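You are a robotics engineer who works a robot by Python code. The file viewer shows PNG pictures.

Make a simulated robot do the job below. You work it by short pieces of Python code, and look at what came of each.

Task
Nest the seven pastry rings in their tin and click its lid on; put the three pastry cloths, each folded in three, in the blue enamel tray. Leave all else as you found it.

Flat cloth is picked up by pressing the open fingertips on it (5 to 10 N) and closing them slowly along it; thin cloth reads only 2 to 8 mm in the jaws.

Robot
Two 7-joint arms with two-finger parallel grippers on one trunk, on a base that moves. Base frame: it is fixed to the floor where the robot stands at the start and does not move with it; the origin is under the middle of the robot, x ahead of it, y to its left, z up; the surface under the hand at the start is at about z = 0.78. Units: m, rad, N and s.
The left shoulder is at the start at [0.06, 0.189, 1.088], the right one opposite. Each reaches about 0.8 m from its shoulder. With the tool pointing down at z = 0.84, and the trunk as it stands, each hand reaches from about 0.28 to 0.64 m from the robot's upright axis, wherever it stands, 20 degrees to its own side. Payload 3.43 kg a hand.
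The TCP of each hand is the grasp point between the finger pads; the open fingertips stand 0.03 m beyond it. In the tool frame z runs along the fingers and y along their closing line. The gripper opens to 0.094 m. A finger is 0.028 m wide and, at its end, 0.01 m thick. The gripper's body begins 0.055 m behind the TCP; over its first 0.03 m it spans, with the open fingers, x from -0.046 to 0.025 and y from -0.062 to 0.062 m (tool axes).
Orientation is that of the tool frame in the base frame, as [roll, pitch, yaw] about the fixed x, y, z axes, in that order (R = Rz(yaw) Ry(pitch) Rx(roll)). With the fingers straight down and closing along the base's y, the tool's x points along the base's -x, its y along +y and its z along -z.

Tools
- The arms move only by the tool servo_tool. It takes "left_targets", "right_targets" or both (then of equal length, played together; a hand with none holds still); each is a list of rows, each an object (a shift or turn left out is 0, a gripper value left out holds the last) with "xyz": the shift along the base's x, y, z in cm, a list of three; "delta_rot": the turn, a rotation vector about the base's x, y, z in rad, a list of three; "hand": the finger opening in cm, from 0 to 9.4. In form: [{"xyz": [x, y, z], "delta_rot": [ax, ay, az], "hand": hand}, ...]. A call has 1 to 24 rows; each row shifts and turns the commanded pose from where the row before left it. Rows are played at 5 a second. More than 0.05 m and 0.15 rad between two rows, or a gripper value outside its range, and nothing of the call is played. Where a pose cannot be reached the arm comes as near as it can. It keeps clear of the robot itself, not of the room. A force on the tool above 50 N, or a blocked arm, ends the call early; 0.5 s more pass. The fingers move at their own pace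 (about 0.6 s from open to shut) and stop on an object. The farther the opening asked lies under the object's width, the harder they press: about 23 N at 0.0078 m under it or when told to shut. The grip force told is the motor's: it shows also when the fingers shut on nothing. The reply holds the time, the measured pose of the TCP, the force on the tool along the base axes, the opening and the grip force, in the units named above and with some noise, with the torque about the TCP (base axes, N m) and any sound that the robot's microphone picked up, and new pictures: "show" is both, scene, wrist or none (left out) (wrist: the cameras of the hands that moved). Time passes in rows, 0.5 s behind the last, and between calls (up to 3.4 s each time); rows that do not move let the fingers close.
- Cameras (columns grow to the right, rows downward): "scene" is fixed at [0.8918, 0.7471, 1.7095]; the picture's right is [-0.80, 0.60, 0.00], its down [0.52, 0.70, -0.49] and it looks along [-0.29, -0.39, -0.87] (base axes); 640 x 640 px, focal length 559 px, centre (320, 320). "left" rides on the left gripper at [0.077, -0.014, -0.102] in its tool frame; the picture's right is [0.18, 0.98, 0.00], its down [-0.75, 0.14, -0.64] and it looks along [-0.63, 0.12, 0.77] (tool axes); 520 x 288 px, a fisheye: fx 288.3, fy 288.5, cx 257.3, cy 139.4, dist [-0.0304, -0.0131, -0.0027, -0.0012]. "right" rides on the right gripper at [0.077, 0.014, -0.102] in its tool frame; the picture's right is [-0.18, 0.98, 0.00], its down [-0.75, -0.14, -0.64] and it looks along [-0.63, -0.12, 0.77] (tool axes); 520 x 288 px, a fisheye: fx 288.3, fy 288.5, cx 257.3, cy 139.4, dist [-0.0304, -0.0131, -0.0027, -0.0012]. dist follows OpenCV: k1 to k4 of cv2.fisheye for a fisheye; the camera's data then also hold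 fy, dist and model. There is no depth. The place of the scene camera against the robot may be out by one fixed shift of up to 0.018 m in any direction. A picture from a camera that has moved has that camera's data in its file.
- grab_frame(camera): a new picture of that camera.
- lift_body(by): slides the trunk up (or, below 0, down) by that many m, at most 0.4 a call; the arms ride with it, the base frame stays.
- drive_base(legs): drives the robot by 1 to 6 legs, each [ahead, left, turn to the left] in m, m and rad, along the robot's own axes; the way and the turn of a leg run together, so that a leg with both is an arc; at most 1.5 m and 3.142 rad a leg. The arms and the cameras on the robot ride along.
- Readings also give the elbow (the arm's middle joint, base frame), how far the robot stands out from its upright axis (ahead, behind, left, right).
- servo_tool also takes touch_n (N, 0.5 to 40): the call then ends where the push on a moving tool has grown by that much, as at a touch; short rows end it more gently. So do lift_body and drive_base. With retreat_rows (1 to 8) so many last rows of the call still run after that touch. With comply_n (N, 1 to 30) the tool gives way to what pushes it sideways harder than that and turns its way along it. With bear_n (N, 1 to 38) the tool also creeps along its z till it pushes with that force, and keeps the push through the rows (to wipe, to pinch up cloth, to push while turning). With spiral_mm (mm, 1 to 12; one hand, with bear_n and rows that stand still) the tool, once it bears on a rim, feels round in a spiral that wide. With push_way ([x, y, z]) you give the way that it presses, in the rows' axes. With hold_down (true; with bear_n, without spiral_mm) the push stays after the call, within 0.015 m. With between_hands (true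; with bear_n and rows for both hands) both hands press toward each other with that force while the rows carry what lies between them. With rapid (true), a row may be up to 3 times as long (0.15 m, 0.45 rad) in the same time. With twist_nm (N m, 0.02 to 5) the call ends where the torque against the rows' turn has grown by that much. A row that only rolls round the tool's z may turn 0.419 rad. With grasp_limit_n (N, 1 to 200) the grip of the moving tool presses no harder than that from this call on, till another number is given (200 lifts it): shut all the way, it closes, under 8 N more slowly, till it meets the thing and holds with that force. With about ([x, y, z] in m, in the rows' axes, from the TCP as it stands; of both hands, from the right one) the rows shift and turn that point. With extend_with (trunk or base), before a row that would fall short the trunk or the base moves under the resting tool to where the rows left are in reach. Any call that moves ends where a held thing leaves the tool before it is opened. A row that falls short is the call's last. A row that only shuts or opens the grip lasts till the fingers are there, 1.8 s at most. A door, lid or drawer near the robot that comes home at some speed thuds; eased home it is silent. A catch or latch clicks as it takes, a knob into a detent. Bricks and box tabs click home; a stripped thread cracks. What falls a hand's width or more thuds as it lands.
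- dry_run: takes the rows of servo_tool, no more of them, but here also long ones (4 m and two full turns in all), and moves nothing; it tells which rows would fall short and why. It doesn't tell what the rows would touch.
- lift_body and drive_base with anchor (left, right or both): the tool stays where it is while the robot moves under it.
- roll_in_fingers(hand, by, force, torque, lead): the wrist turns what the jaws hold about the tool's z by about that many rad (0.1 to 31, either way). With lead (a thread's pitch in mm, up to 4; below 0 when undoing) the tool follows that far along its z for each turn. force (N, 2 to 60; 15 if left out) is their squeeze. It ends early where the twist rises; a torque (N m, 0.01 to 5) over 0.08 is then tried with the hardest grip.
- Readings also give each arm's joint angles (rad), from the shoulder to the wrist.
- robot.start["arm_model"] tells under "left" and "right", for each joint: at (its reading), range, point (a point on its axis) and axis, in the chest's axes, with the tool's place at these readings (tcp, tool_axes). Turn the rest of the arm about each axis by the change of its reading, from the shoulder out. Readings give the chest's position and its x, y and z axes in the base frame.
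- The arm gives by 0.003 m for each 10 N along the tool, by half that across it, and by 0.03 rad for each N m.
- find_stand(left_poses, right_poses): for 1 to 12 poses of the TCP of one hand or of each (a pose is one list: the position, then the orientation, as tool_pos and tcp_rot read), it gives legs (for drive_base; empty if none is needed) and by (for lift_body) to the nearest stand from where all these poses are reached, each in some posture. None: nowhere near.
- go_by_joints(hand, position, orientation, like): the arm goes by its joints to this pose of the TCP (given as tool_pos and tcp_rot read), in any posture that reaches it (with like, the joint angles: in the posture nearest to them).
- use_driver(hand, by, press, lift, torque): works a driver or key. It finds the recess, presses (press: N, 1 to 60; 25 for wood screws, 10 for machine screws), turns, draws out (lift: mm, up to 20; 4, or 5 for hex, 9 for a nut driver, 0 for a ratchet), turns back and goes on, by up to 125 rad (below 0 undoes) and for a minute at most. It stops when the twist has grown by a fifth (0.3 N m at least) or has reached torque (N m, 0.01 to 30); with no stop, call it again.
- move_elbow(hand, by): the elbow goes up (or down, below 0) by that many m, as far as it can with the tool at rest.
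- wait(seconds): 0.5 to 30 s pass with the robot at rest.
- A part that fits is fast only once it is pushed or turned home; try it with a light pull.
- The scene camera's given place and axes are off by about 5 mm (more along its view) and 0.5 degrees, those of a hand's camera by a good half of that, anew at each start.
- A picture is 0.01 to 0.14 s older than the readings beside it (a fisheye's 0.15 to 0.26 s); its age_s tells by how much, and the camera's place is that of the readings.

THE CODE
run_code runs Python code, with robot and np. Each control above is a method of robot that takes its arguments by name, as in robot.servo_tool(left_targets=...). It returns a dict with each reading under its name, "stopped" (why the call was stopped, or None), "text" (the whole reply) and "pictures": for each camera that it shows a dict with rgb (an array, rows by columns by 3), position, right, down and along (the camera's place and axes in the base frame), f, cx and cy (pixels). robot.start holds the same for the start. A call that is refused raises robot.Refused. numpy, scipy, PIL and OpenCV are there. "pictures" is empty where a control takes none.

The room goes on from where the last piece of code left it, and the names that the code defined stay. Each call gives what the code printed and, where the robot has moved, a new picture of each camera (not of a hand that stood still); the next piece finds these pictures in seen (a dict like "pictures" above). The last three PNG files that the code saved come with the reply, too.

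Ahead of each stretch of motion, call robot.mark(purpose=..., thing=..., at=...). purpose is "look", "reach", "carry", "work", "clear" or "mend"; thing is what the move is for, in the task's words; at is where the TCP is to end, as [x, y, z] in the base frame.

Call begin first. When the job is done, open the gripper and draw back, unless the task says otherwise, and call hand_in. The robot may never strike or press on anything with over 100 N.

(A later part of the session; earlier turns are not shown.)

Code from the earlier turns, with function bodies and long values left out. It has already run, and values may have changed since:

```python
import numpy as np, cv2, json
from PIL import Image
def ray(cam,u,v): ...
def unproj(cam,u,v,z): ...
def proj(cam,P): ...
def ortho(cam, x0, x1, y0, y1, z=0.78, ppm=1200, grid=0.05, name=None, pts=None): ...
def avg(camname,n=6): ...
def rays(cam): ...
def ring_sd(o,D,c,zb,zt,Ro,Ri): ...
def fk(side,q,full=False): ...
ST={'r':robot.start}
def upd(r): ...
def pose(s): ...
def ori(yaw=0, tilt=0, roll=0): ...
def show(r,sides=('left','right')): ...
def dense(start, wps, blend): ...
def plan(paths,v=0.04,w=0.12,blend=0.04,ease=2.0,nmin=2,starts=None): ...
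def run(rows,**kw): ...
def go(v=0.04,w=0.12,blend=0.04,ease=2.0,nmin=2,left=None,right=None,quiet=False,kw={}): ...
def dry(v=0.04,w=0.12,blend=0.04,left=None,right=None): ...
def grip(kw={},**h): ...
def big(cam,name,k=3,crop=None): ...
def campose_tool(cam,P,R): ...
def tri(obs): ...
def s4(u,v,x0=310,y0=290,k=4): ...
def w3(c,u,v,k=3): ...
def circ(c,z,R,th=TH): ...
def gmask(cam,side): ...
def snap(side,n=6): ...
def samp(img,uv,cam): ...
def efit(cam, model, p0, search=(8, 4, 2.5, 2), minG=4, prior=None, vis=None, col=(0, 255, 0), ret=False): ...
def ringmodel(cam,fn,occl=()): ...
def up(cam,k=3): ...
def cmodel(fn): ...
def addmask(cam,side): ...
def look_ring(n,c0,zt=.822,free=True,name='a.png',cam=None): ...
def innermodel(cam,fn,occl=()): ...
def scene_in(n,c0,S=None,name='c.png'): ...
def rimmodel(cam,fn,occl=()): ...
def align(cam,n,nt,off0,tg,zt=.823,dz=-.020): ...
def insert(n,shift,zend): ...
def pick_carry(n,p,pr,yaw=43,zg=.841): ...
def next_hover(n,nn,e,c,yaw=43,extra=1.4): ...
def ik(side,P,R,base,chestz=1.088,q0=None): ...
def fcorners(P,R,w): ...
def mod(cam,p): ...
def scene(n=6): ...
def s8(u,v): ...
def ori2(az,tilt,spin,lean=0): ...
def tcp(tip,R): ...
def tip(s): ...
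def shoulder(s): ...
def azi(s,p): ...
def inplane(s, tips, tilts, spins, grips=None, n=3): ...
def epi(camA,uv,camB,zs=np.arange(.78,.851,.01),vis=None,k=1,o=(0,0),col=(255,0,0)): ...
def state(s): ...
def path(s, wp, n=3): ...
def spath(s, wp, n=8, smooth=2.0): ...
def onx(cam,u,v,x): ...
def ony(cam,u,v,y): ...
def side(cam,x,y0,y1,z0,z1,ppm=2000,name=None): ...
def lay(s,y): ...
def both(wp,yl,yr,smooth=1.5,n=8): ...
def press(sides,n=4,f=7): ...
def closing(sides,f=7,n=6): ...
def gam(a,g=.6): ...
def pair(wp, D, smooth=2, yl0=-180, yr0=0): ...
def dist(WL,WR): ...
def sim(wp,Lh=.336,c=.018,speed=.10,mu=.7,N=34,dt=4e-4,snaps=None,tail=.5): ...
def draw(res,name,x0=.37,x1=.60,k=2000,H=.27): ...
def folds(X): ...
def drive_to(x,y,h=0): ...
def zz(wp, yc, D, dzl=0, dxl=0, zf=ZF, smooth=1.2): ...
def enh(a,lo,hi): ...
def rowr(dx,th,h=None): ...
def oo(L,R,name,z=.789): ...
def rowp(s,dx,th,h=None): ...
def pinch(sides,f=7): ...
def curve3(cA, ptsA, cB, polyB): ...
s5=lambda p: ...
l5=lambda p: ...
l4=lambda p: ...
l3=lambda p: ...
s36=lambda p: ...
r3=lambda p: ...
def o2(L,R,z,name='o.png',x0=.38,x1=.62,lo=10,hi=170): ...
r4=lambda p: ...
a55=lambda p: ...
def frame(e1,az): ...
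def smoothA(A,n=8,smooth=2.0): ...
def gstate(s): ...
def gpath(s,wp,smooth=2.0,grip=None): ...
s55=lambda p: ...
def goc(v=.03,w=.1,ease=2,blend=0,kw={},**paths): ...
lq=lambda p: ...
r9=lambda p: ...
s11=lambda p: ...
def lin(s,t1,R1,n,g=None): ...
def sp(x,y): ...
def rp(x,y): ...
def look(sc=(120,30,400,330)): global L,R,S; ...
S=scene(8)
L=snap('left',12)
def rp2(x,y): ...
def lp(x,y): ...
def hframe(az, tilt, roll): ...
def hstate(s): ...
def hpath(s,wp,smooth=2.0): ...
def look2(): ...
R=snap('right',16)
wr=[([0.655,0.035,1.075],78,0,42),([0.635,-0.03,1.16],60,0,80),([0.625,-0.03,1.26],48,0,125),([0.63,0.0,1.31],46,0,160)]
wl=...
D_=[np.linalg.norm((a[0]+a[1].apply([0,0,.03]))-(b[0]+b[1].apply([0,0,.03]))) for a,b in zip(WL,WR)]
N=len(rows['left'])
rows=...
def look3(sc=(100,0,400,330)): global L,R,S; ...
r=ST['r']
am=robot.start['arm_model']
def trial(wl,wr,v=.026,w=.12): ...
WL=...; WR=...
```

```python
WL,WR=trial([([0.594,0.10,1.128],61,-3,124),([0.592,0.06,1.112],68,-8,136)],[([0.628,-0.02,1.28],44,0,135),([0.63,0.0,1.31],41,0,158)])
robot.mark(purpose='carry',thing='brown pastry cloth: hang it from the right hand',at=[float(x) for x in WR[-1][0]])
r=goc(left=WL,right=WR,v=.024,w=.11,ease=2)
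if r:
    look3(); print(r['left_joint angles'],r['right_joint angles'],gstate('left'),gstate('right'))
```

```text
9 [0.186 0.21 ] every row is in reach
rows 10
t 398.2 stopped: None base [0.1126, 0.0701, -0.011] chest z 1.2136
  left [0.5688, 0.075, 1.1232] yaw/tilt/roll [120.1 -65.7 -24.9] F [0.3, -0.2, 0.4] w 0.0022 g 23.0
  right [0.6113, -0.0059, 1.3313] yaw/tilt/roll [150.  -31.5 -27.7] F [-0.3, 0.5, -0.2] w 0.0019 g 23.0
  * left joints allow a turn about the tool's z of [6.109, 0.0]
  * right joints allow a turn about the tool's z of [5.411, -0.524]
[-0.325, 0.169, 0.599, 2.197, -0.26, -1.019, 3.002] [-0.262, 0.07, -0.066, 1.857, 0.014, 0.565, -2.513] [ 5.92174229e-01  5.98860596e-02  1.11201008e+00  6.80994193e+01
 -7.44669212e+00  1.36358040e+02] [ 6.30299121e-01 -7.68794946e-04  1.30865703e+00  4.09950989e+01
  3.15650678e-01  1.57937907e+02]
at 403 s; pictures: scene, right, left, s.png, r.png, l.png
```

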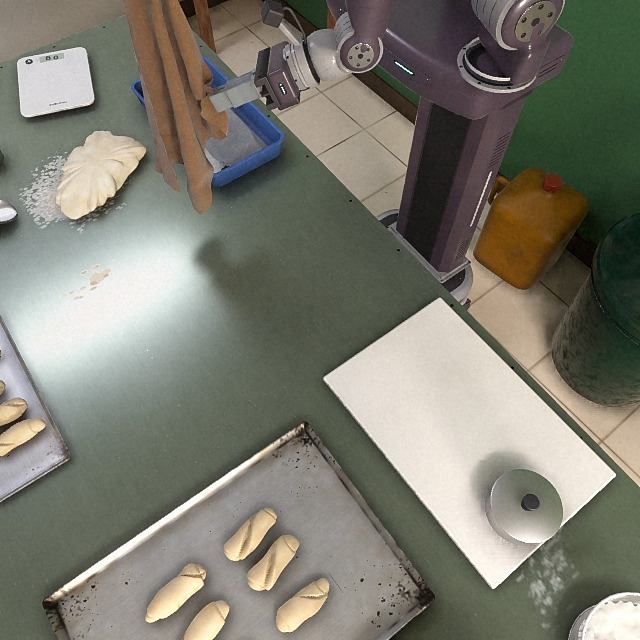

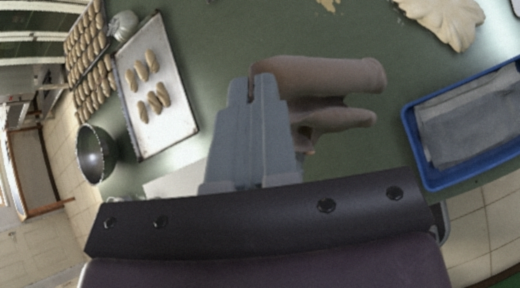

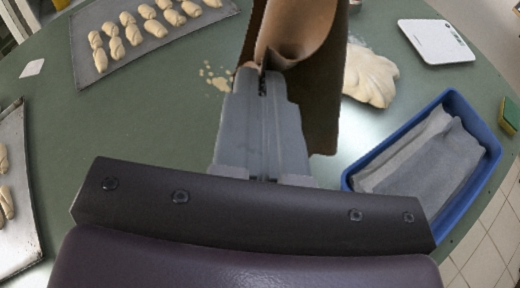

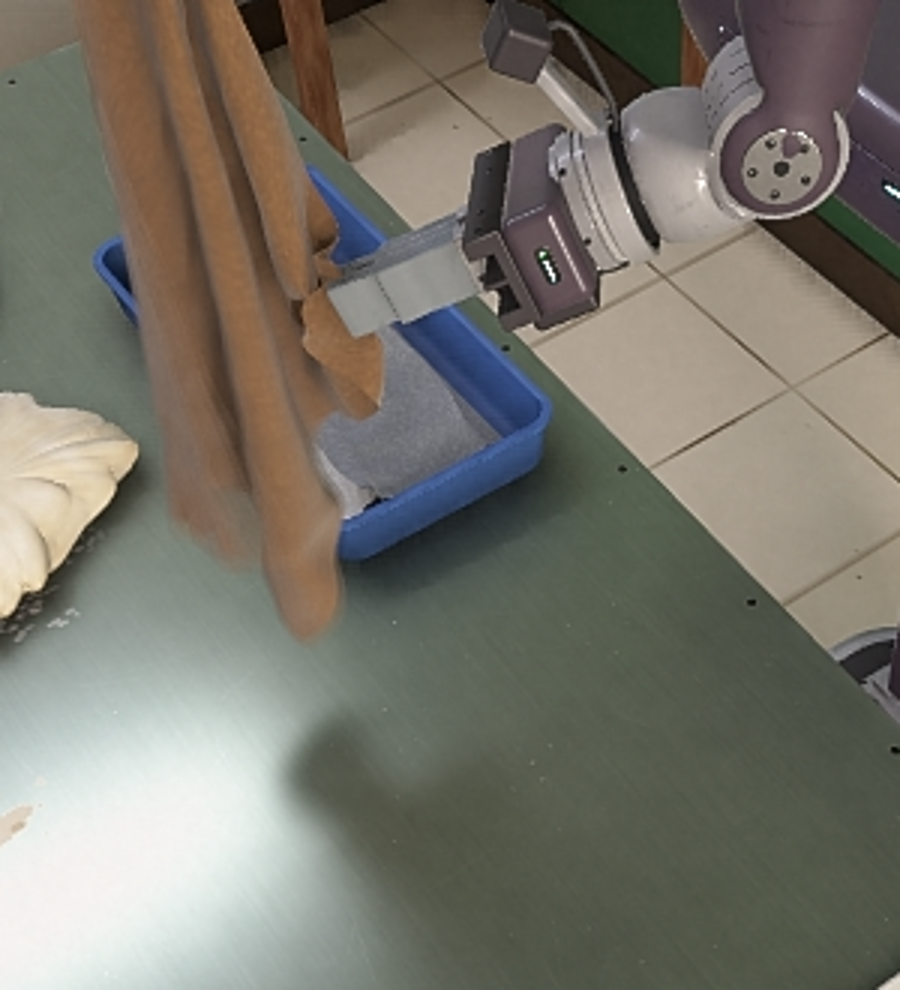

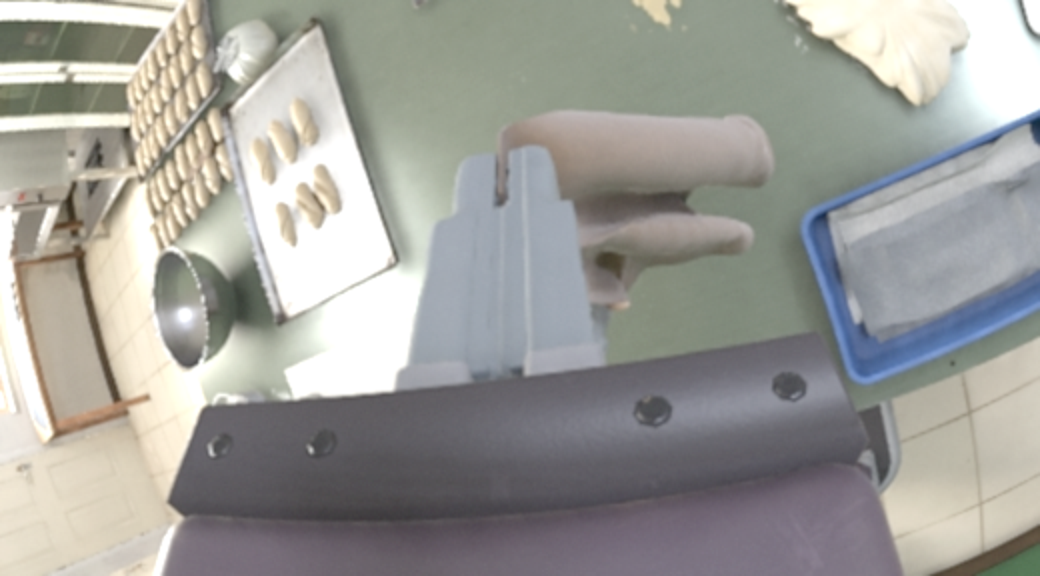

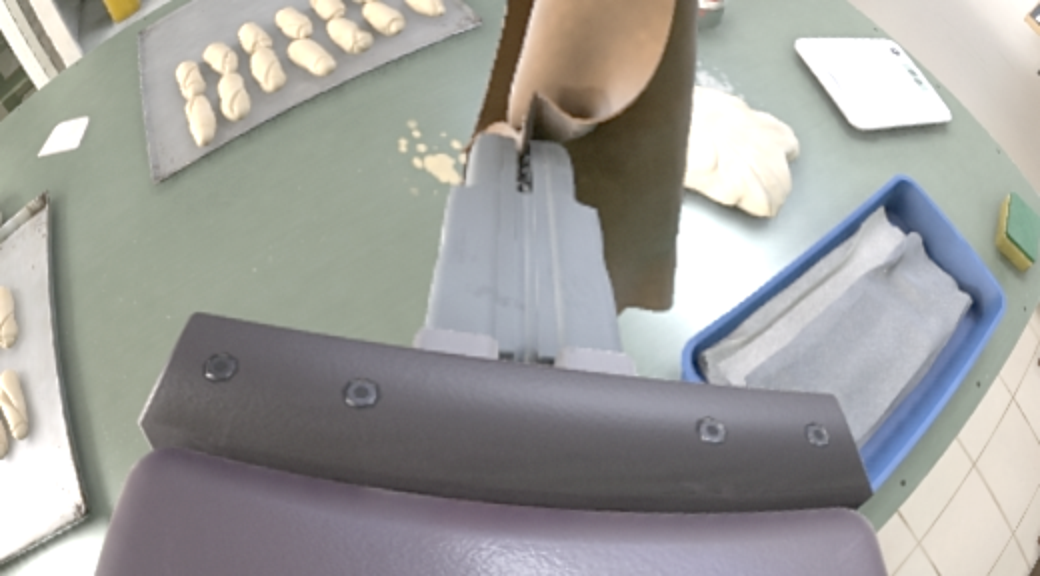

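```python
g0=gstate('left'); zl=pose('left')[1].apply([0,0,1])
WL=gpath('left',[([0.545,0.095,1.085],74,-4,134)],grip=3.4)
robot.mark(purpose='clear',thing='brown pastry cloth: free its bunched corner',at=[float(x) for x in WL[-1][0]])
rows,g=plan({'left':WL},.018,.08,0,2)
rows={'left':[{'hand':3.4},{'hand':3.4}]+rows['left']}
t=robot.dry_run(left_targets=rows['left'])['text']; print(t)
if 'every row' in t:
    r=run(rows); show(r,('left','right')); look3()
```

```text
every row is in reach
t 405.4 stopped: None base [0.1126, 0.0701, -0.011] chest z 1.2136
  left [0.5194, 0.1092, 1.0934] yaw/tilt/roll [102.9 -66.2 -46.5] F [0.3, -0.3, 0.4] w 0.0344 g 0.0
  right [0.6112, -0.0059, 1.3314] yaw/tilt/roll [149.9 -31.5 -27.7] F [-0.6, 0.2, 0.0] w 0.0019 g 22.8
  * left joints allow a turn about the tool's z of [5.76, -0.175]
at 409 s; pictures: scene, left, s.png, r.png, l.png
```

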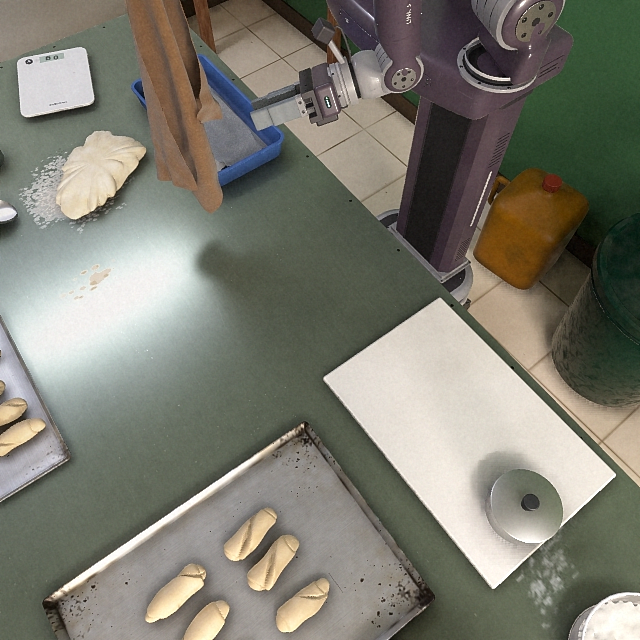

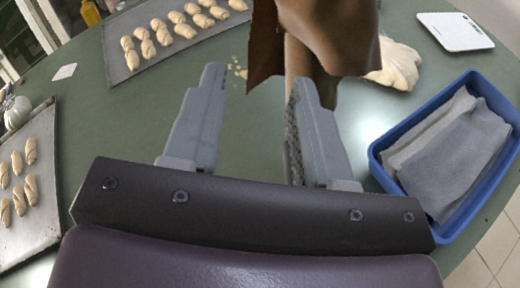

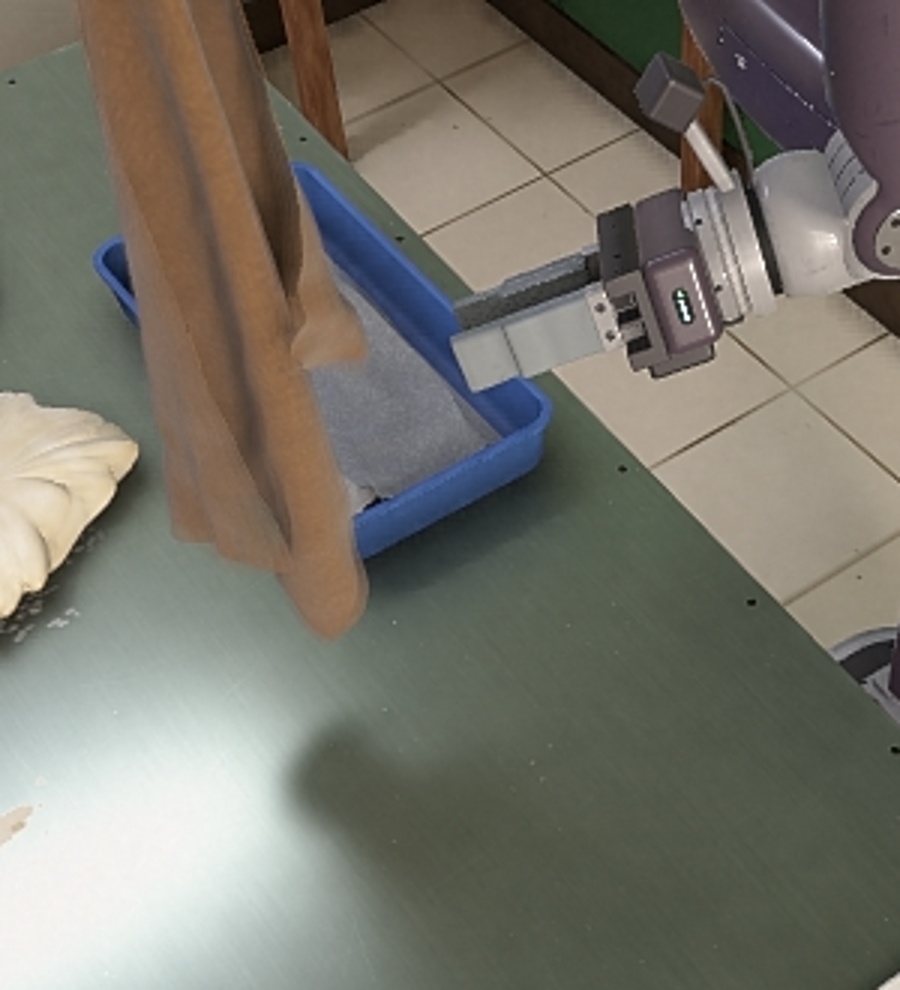

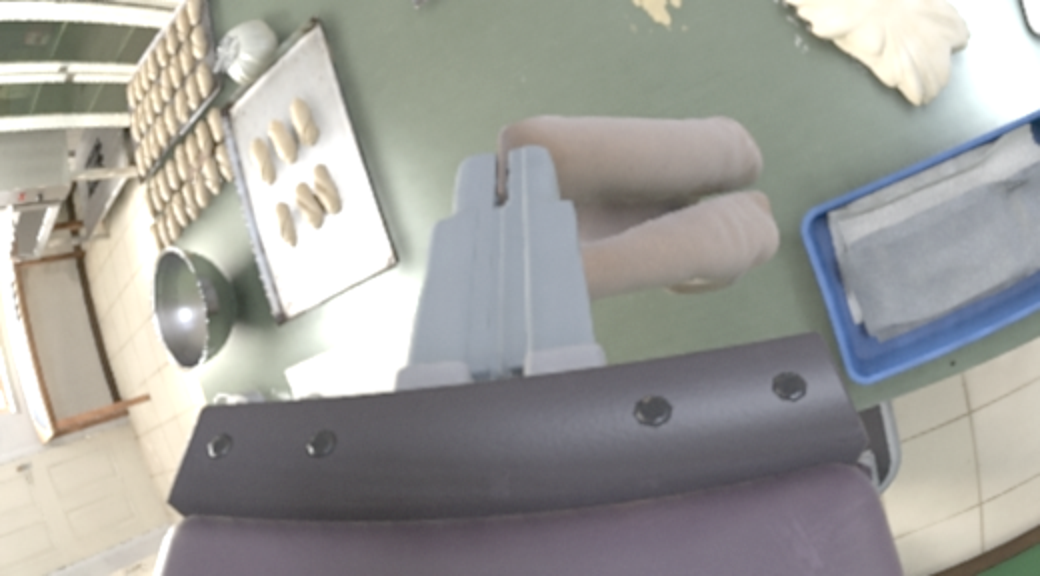

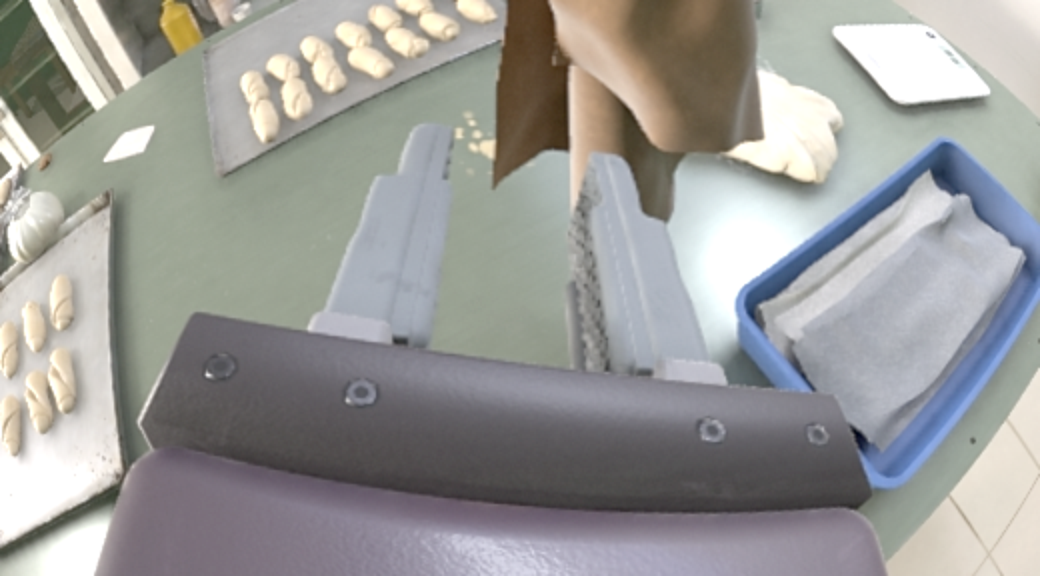

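```python
S=scene(10); L=snap('left',12); R=snap('right',6)
a=S['rgb'][0:220,140:250].astype(float)
g=np.clip((a/255)**0.9*255*1.35,0,255).astype(np.uint8)
Image.fromarray(g).resize((660,1320),Image.BICUBIC).save('s.png')
a=L['rgb'][0:130,220:410].astype(float); g=np.clip((a/255)**0.65*255*1.4,0,255).astype(np.uint8); big(g,'l.png',6)
print(L['position'],tip('right'))
```

```text
[0.4492 0.1362 1.1966] [ 6.30204243e-01 -7.87796630e-04  1.30875703e+00]
at 409 s; pictures: s.png, l.png
```

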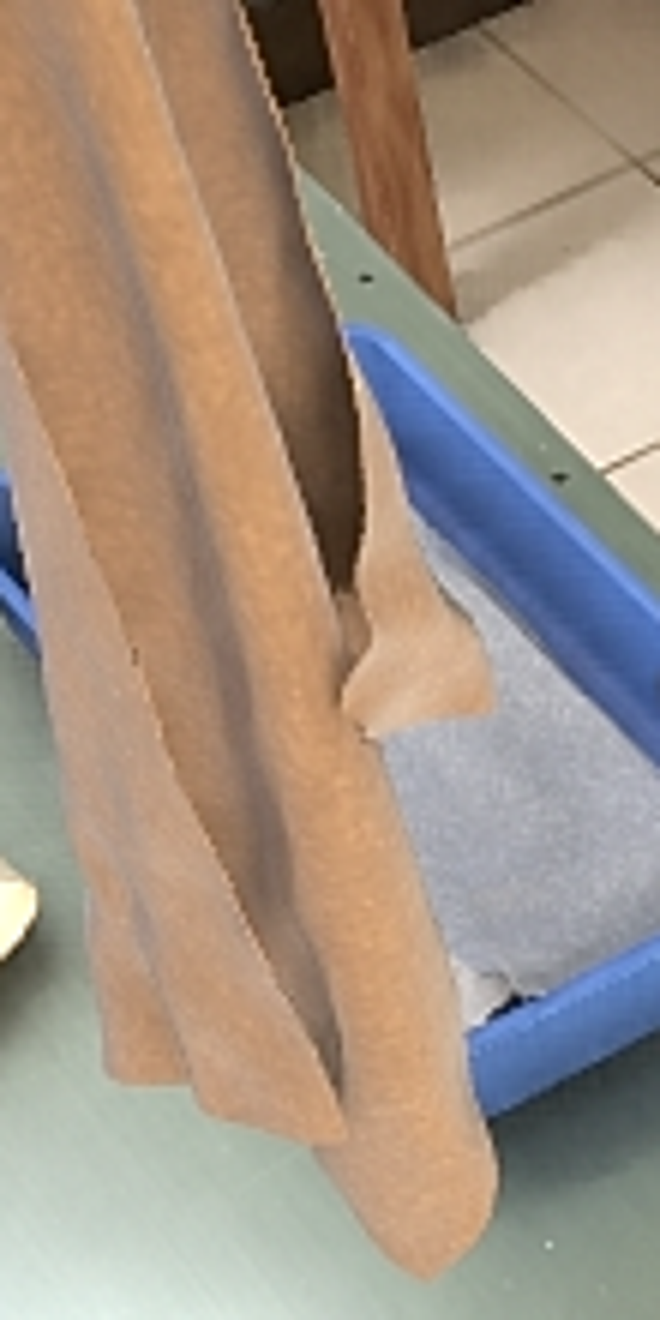

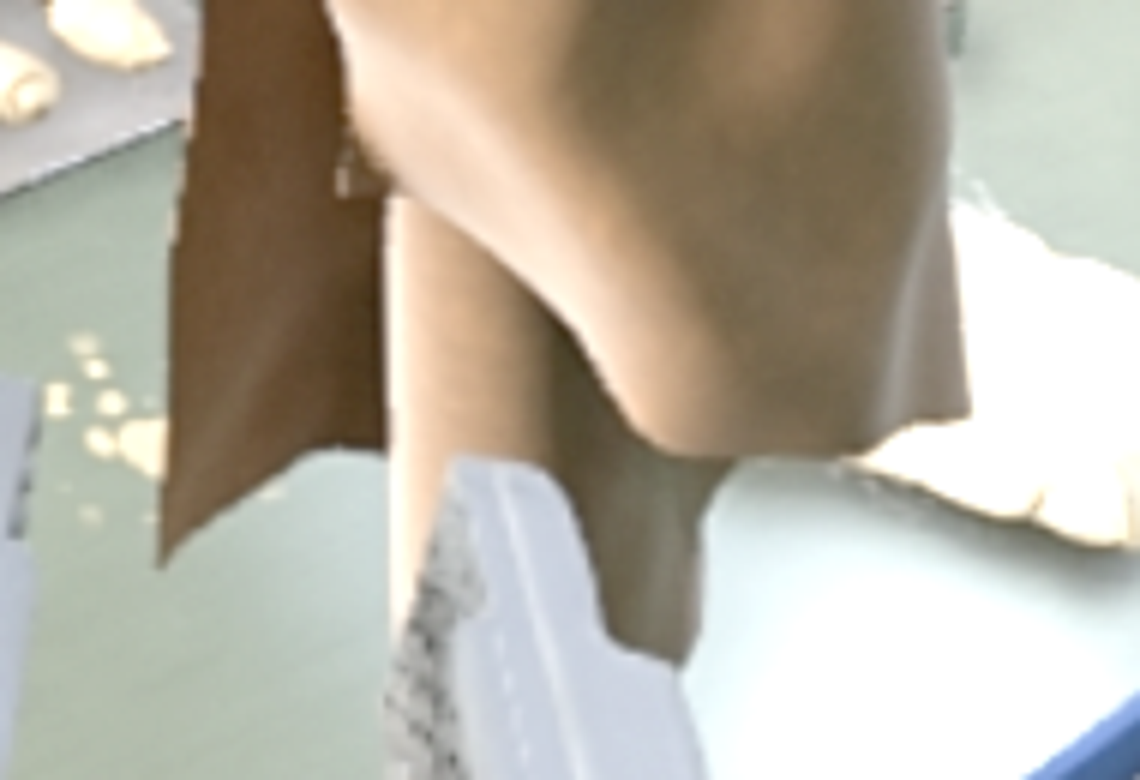

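```python
def sp(x,y): return (140+x/6-.42,y/6-.42)
def lp(x,y): return (220+x/6-.42,y/6-.42)
tr=tip('right')
print('bottom edge'); B3=curve3(S,[sp(372,738),sp(400,725),sp(440,717),sp(495,712)],L,[lp(340,190),lp(385,180),lp(480,240),lp(570,320),lp(630,420),lp(680,455),lp(860,455),lp(900,430),lp(968,415)])
print('short edge'); E3=curve3(S,[sp(355,725),sp(342,700),sp(370,640),sp(358,590),sp(365,480)],L,[lp(340,190),lp(352,130),lp(345,70),lp(328,0),lp(315,-100),lp(310,-200),lp(310,-300)])
print([np.linalg.norm(b-tr).round(3) for b in B3])
for a_,b_ in [(sp(372,738),lp(340,192)),(sp(342,700),lp(340,192)),(sp(372,738),lp(385,185)),(sp(345,1140),lp(162,568)),(sp(495,712),lp(660,450))]:
    X,res=tri([(S,*a_),(L,*b_)]); print(X.round(3),res,np.linalg.norm(X-tr).round(3))
a=S['rgb'][80:135,185:235].astype(float)
g=np.clip((a/255)**1.0*255*1.45,0,255).astype(np.uint8)
Image.fromarray(g).resize((800,880),Image.BICUBIC).save('s.png')
a=L['rgb'][0:60,255:315].astype(float); g=np.clip((a/255)**0.6*255*1.3,0,255).astype(np.uint8); big(g,'l.png',14)
```

```text
bottom edge
[0.611 0.036 1.065] [0.0, 0.0] t=0.92
[0.605 0.042 1.071] [0.0, 0.0] t=0.56
[0.585 0.024 1.05 ] [0.0, 0.0] t=3.14
[0.567 0.021 1.041] [0.0, 0.0] t=4.98
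short edge
[0.616 0.037 1.073] [0.0, 0.0] t=1.12
[0.617 0.037 1.082] [0.0, 0.0] t=2.11
[0.609 0.043 1.101] [0.0, 0.0] t=3.26
[0.609 0.043 1.116] [0.0, 0.0] t=4.40
[0.6   0.044 1.142] [3.1, 3.1] t=6.00
[np.float64(0.247), np.float64(0.243), np.float64(0.263), np.float64(0.276)]
[0.612 0.041 1.067] [2.0, 2.0] 0.246
[0.614 0.037 1.071] [7.9, 7.9] 0.241
[0.611 0.036 1.065] [0.2, 0.2] 0.247
[0.658 0.061 0.962] [0.5, 0.5] 0.353
[0.568 0.023 1.043] [0.3, 0.3] 0.274
at 409 s; pictures: s.png, l.png
```

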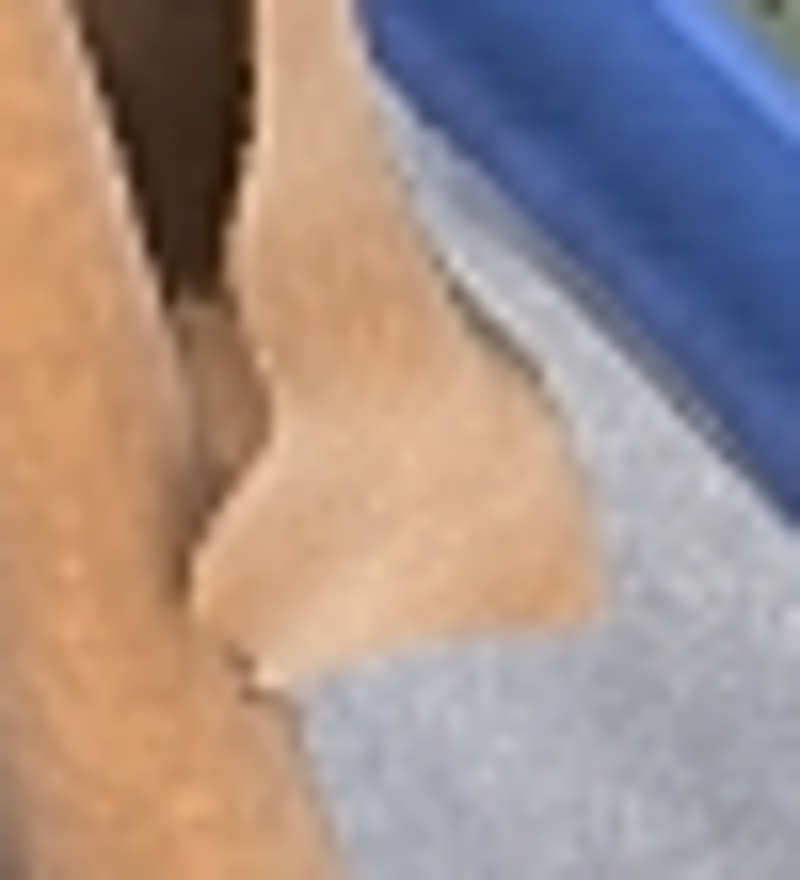

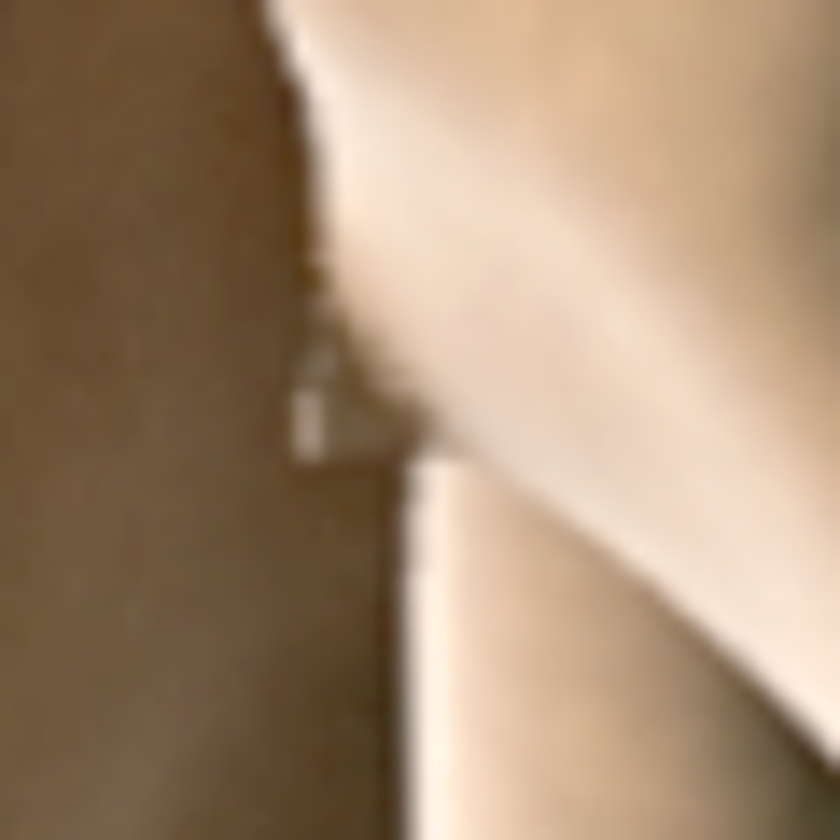

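```python
WR=gpath('right',[(tr,41,0,170),(tr,41,0,182)])
WL=gpath('left',[([0.54,0.095,1.135],77,-18,40),([0.555,0.066,1.175],80,-33,-60)],grip=2.8)
robot.mark(purpose='reach',thing='brown pastry cloth, its short edge',at=[float(x) for x in WL[-1][0]])
rows,g=plan({'left':WL,'right':WR},.03,.145,0,1); print(len(rows['left']))
r=goc(left=WL,right=WR,v=.03,w=.145,ease=1.5)
if r:
    look3(); print(r['left_joint angles'],r['right_joint angles'],hstate('left'),gstate('right'))
```

```text
22
rows 23
t 413.8 stopped: None base [0.1126, 0.0702, -0.011] chest z 1.2136
  left [0.541, 0.0913, 1.1801] yaw/tilt/roll [-61.1  79.7   1.3] F [0.2, -0.2, -0.2] w 0.0285 g 0.1
  right [0.6117, -0.0052, 1.3322] yaw/tilt/roll [178.6 -39.6 -10.5] F [-0.2, 0.6, 0.0] w 0.0019 g 22.8
  * left joints allow a turn about the tool's z of [3.491, -2.793]
  * right joints allow a turn about the tool's z of [5.934, 0.0]
[0.037, -0.061, 0.873, 1.955, -1.162, -1.225, 0.344] [-0.264, 0.072, -0.063, 1.847, 0.005, 0.574, -2.934] [ 5.55849427e-01  6.57906428e-02  1.17473649e+00 -5.97955927e+01
  7.97010870e+01 -2.35259245e-01  2.80000000e+00] [ 6.30623947e-01 -1.75793637e-04  1.30947025e+00  4.07418038e+01
  6.98807058e-02  1.82420394e+02]
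at 414 s; pictures: scene, right, left, s.png, r.png, l.png
```

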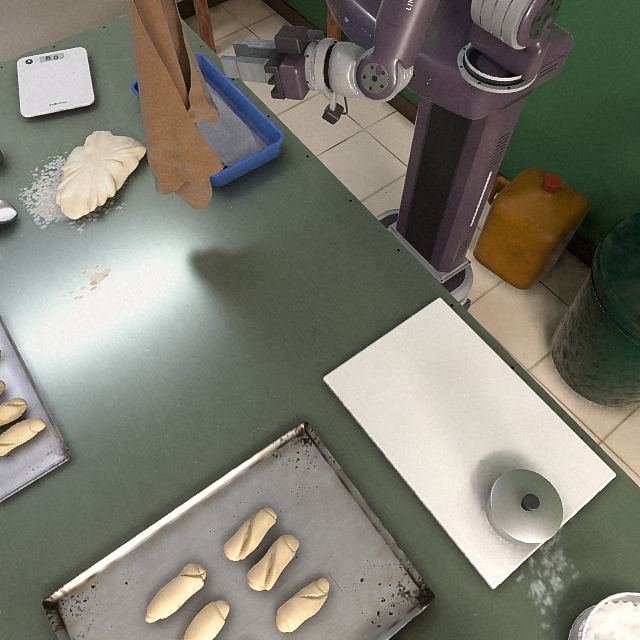

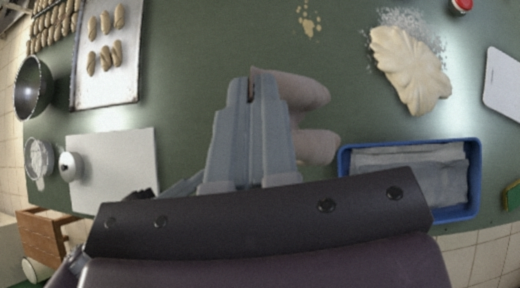

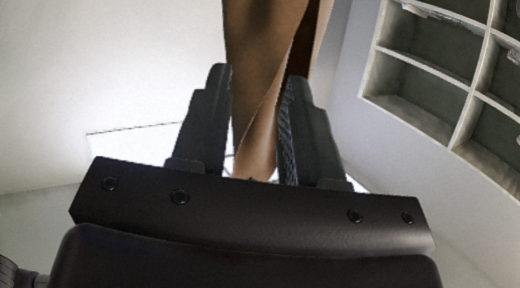

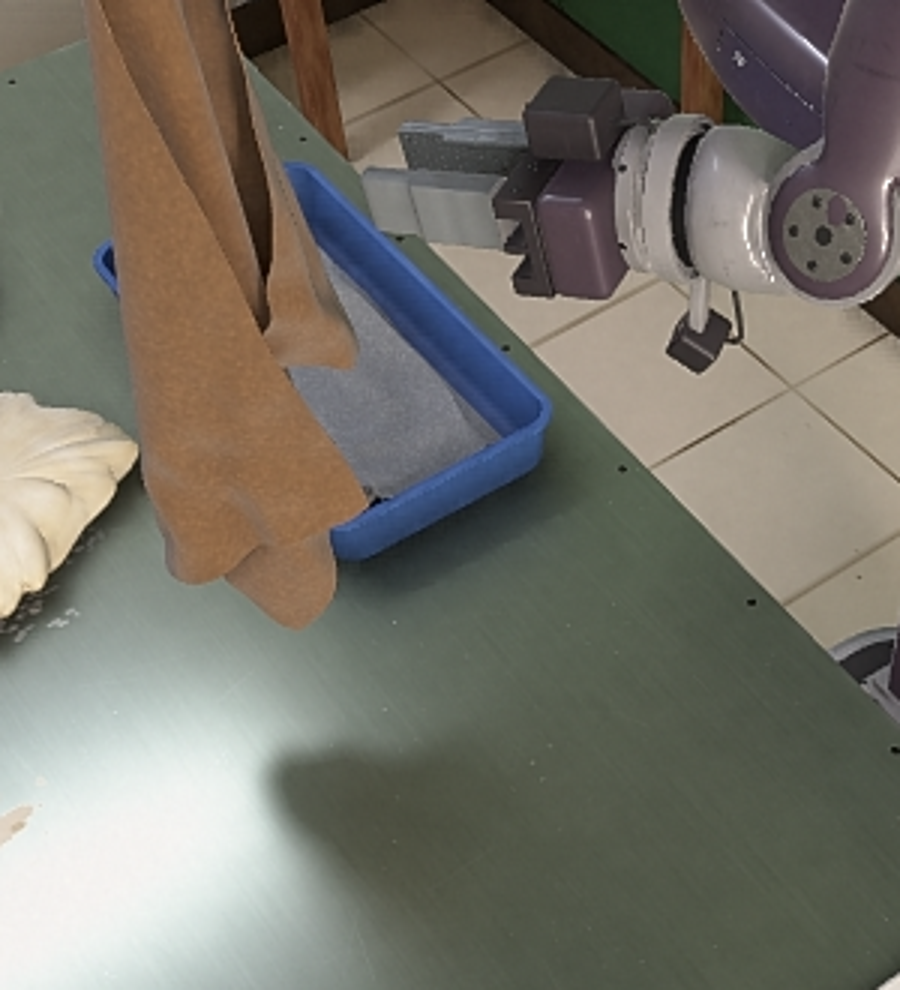

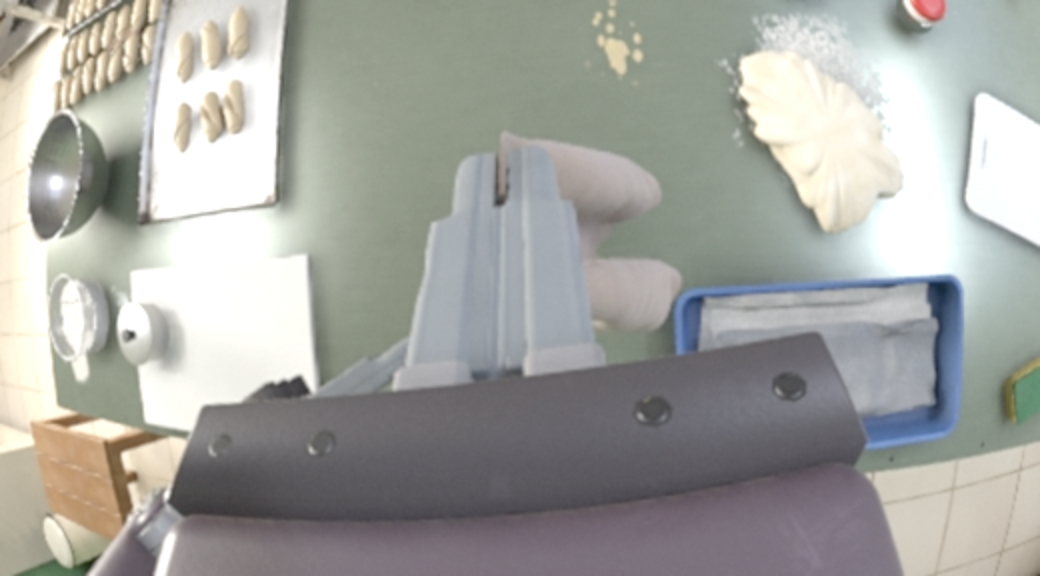

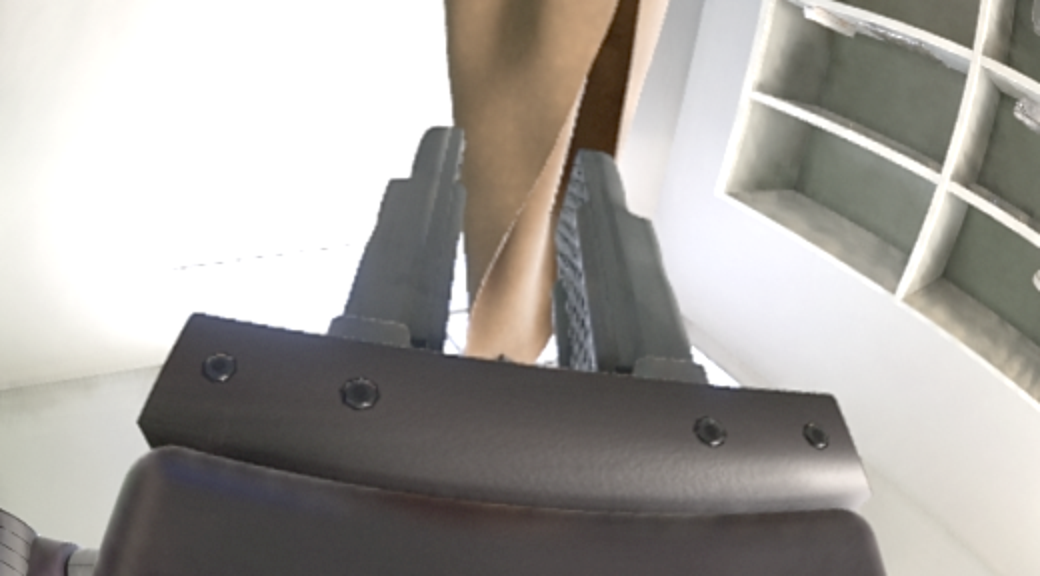

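```python
S=scene(10); L=snap('left',12); R=snap('right',6)
a=S['rgb'][0:220,140:250].astype(float)
g=np.clip((a/255)**0.9*255*1.35,0,255).astype(np.uint8)
Image.fromarray(g).resize((660,1320),Image.BICUBIC).save('s.png')
a=L['rgb'][0:190,190:370].astype(float); g=np.clip((a/255)**0.7*255*1.2,0,255).astype(np.uint8); big(g[::-1,::-1].copy(),'l.png',6)
print(L['position'],tip('right'))
```

```text
[0.4722 0.1824 1.1221] [ 6.30623947e-01 -1.75793637e-04  1.30947025e+00]
at 414 s; pictures: s.png, l.png
```

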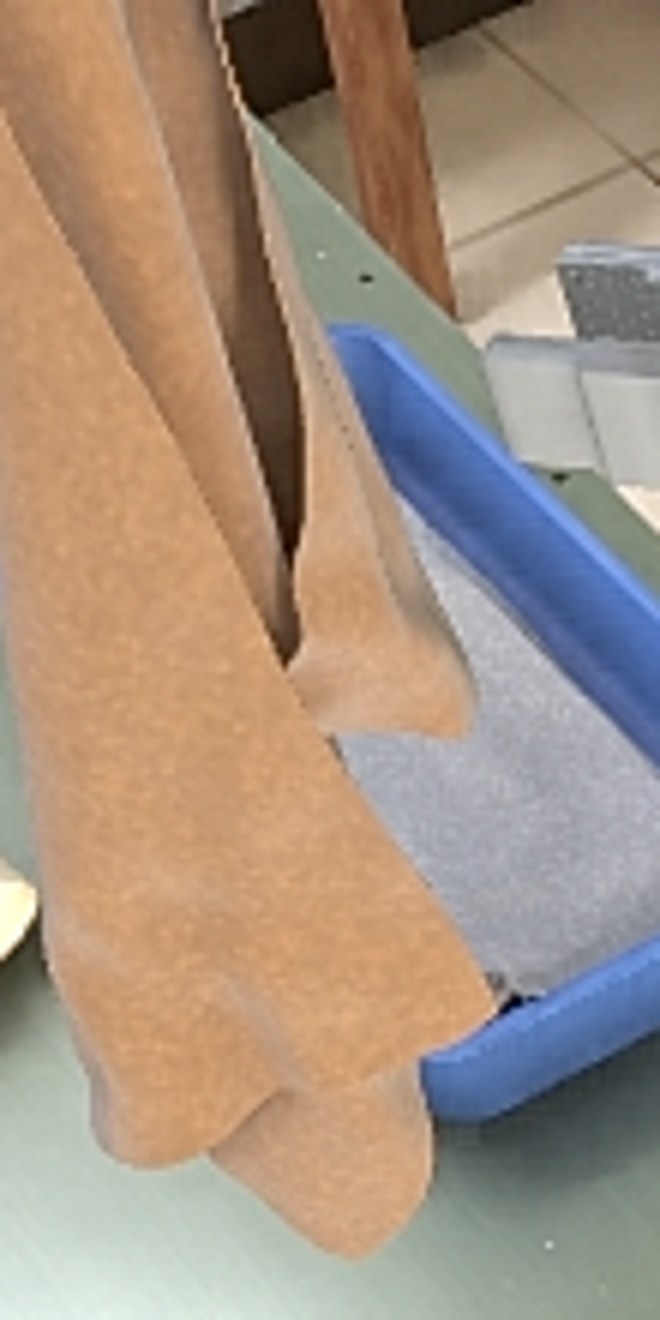

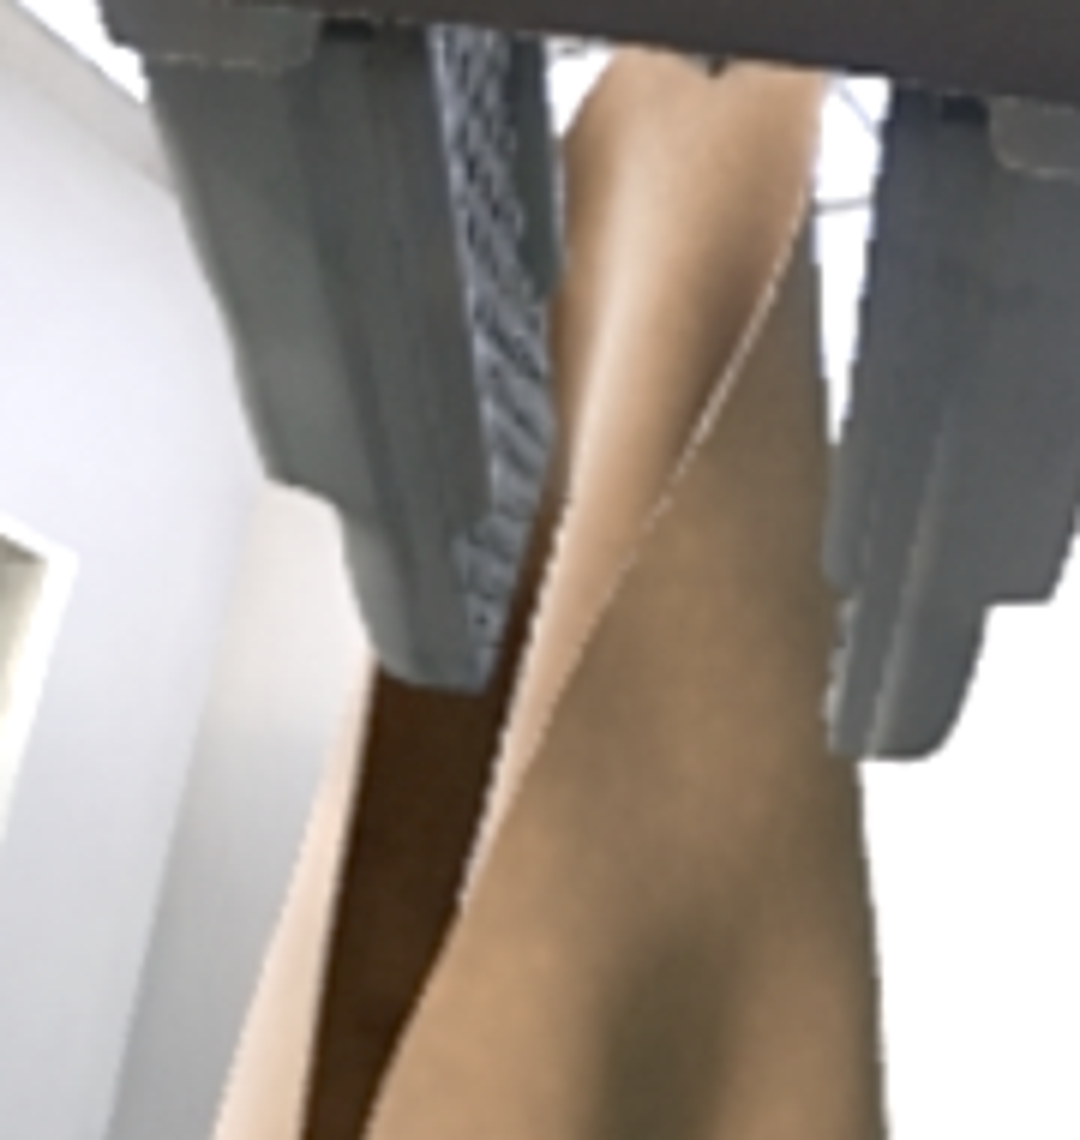

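```python
def lp2(x,y): return (370-x/6-.5,190-y/6-.5)
eL=[lp2(822,80),lp2(808,200),lp2(750,330),lp2(690,450),lp2(620,580),lp2(550,720),lp2(490,850),lp2(430,990),lp2(365,1135)]
eS=[sp(205,-200),sp(210,-100),sp(218,20),sp(245,110),sp(265,240),sp(297,360),sp(307,480),sp(295,570),sp(300,640),sp(285,665)]
print('edge'); E3=curve3(L,eL,S,eS)
print('ridge'); curve3(L,[lp2(600,300),lp2(565,520),lp2(515,700),lp2(470,890)],S,[sp(60,-200),sp(125,0),sp(180,190),sp(240,390),sp(290,560),sp(300,640)])
print('H edge'); curve3(L,[lp2(372,670),lp2(340,870),lp2(305,1130)],S,[sp(-60,0),sp(0,110),sp(120,350),sp(240,570),sp(330,735),sp(500,1010)])
print('outer silhouette'); curve3(L,[lp2(815,260),lp2(835,500),lp2(862,780),lp2(885,1130)],S,[sp(215,-100),sp(245,110),sp(290,240),sp(350,390),sp(420,560),sp(475,690)])
print(unproj(S,*sp(470,735),1.045),unproj(S,*sp(330,735),1.065),unproj(S,*sp(500,1010),0.963))
```

```text
edge
[0.589 0.007 1.281] [0.0, 0.0] t=0.32
[0.59  0.003 1.262] [0.1, 0.1] t=1.13
[0.595 0.005 1.239] [0.1, 0.1] t=2.08
[0.597 0.011 1.218] [0.2, 0.2] t=3.17
[0.601 0.016 1.197] [0.0, 0.0] t=3.93
[0.602 0.021 1.176] [0.2, 0.2] t=4.70
[0.605 0.024 1.158] [0.1, 0.1] t=5.34
[0.608 0.026 1.14 ] [0.3, 0.3] t=5.92
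[0.614 0.025 1.12 ] [0.1, 0.1] t=6.74
ridge
[0.618 0.012 1.244] [0.1, 0.1] t=1.31
[0.616 0.01  1.209] [0.0, 0.0] t=2.04
[0.616 0.013 1.181] [0.1, 0.1] t=2.59
[0.615 0.014 1.155] [0.2, 0.2] t=3.12
H edge
[0.643 0.013 1.186] [0.3, 0.3] t=1.93
[0.637 0.016 1.155] [0.2, 0.2] t=2.44
[0.63  0.019 1.119] [0.1, 0.1] t=2.96
outer silhouette
[5.890e-01 1.000e-03 1.252e+00] [0.1, 0.1] t=0.25
[ 0.586 -0.011  1.22 ] [0.2, 0.2] t=0.78
[ 0.581 -0.02   1.181] [0.0, 0.0] t=1.61
[ 0.572 -0.026  1.134] [0.1, 0.1] t=2.64
[0.57985837 0.0291888  1.045     ] [0.61966059 0.02785271 1.065     ] [0.59546658 0.04586301 0.963     ]
at 414 s; pictures: none, as the robot has not moved
```

```python
WL=hpath('left',[([0.581,0.027,1.229],-70,80,-11,2.6)])
r=goc(left=WL,v=.018,w=.06)
def look4(sc=(140,0,260,220),k=6):
    global S,R,L
    S=scene(2); S=scene(8); L=snap('left',10)
    a=S['rgb'][sc[1]:sc[3],sc[0]:sc[2]].astype(float); big(np.clip((a/255)**0.9*255*1.3,0,255).astype(np.uint8),'s.png',k)
    a=L['rgb'][0:190,170:370].astype(float); g=np.clip((a/255)**0.65*255*1.3,0,255).astype(np.uint8); big(g[::-1,::-1].copy(),'l.png',5)
if r: look4(); print(r['left_joint angles'])
```

```text
rows 7
t 415.6 stopped: None base [0.1126, 0.0702, -0.011] chest z 1.2136
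  left [0.5712, 0.0549, 1.2337] yaw/tilt/roll [-118.5   75.    47.5] F [0.1, -0.5, 0.0] w 0.0254 g 0.0
  * left joints allow a turn about the tool's z of [3.491, -2.618]
[-0.033, 0.01, 0.728, 1.765, -1.358, -1.199, 0.438]
at 416 s; pictures: scene, left, s.png, l.png
```

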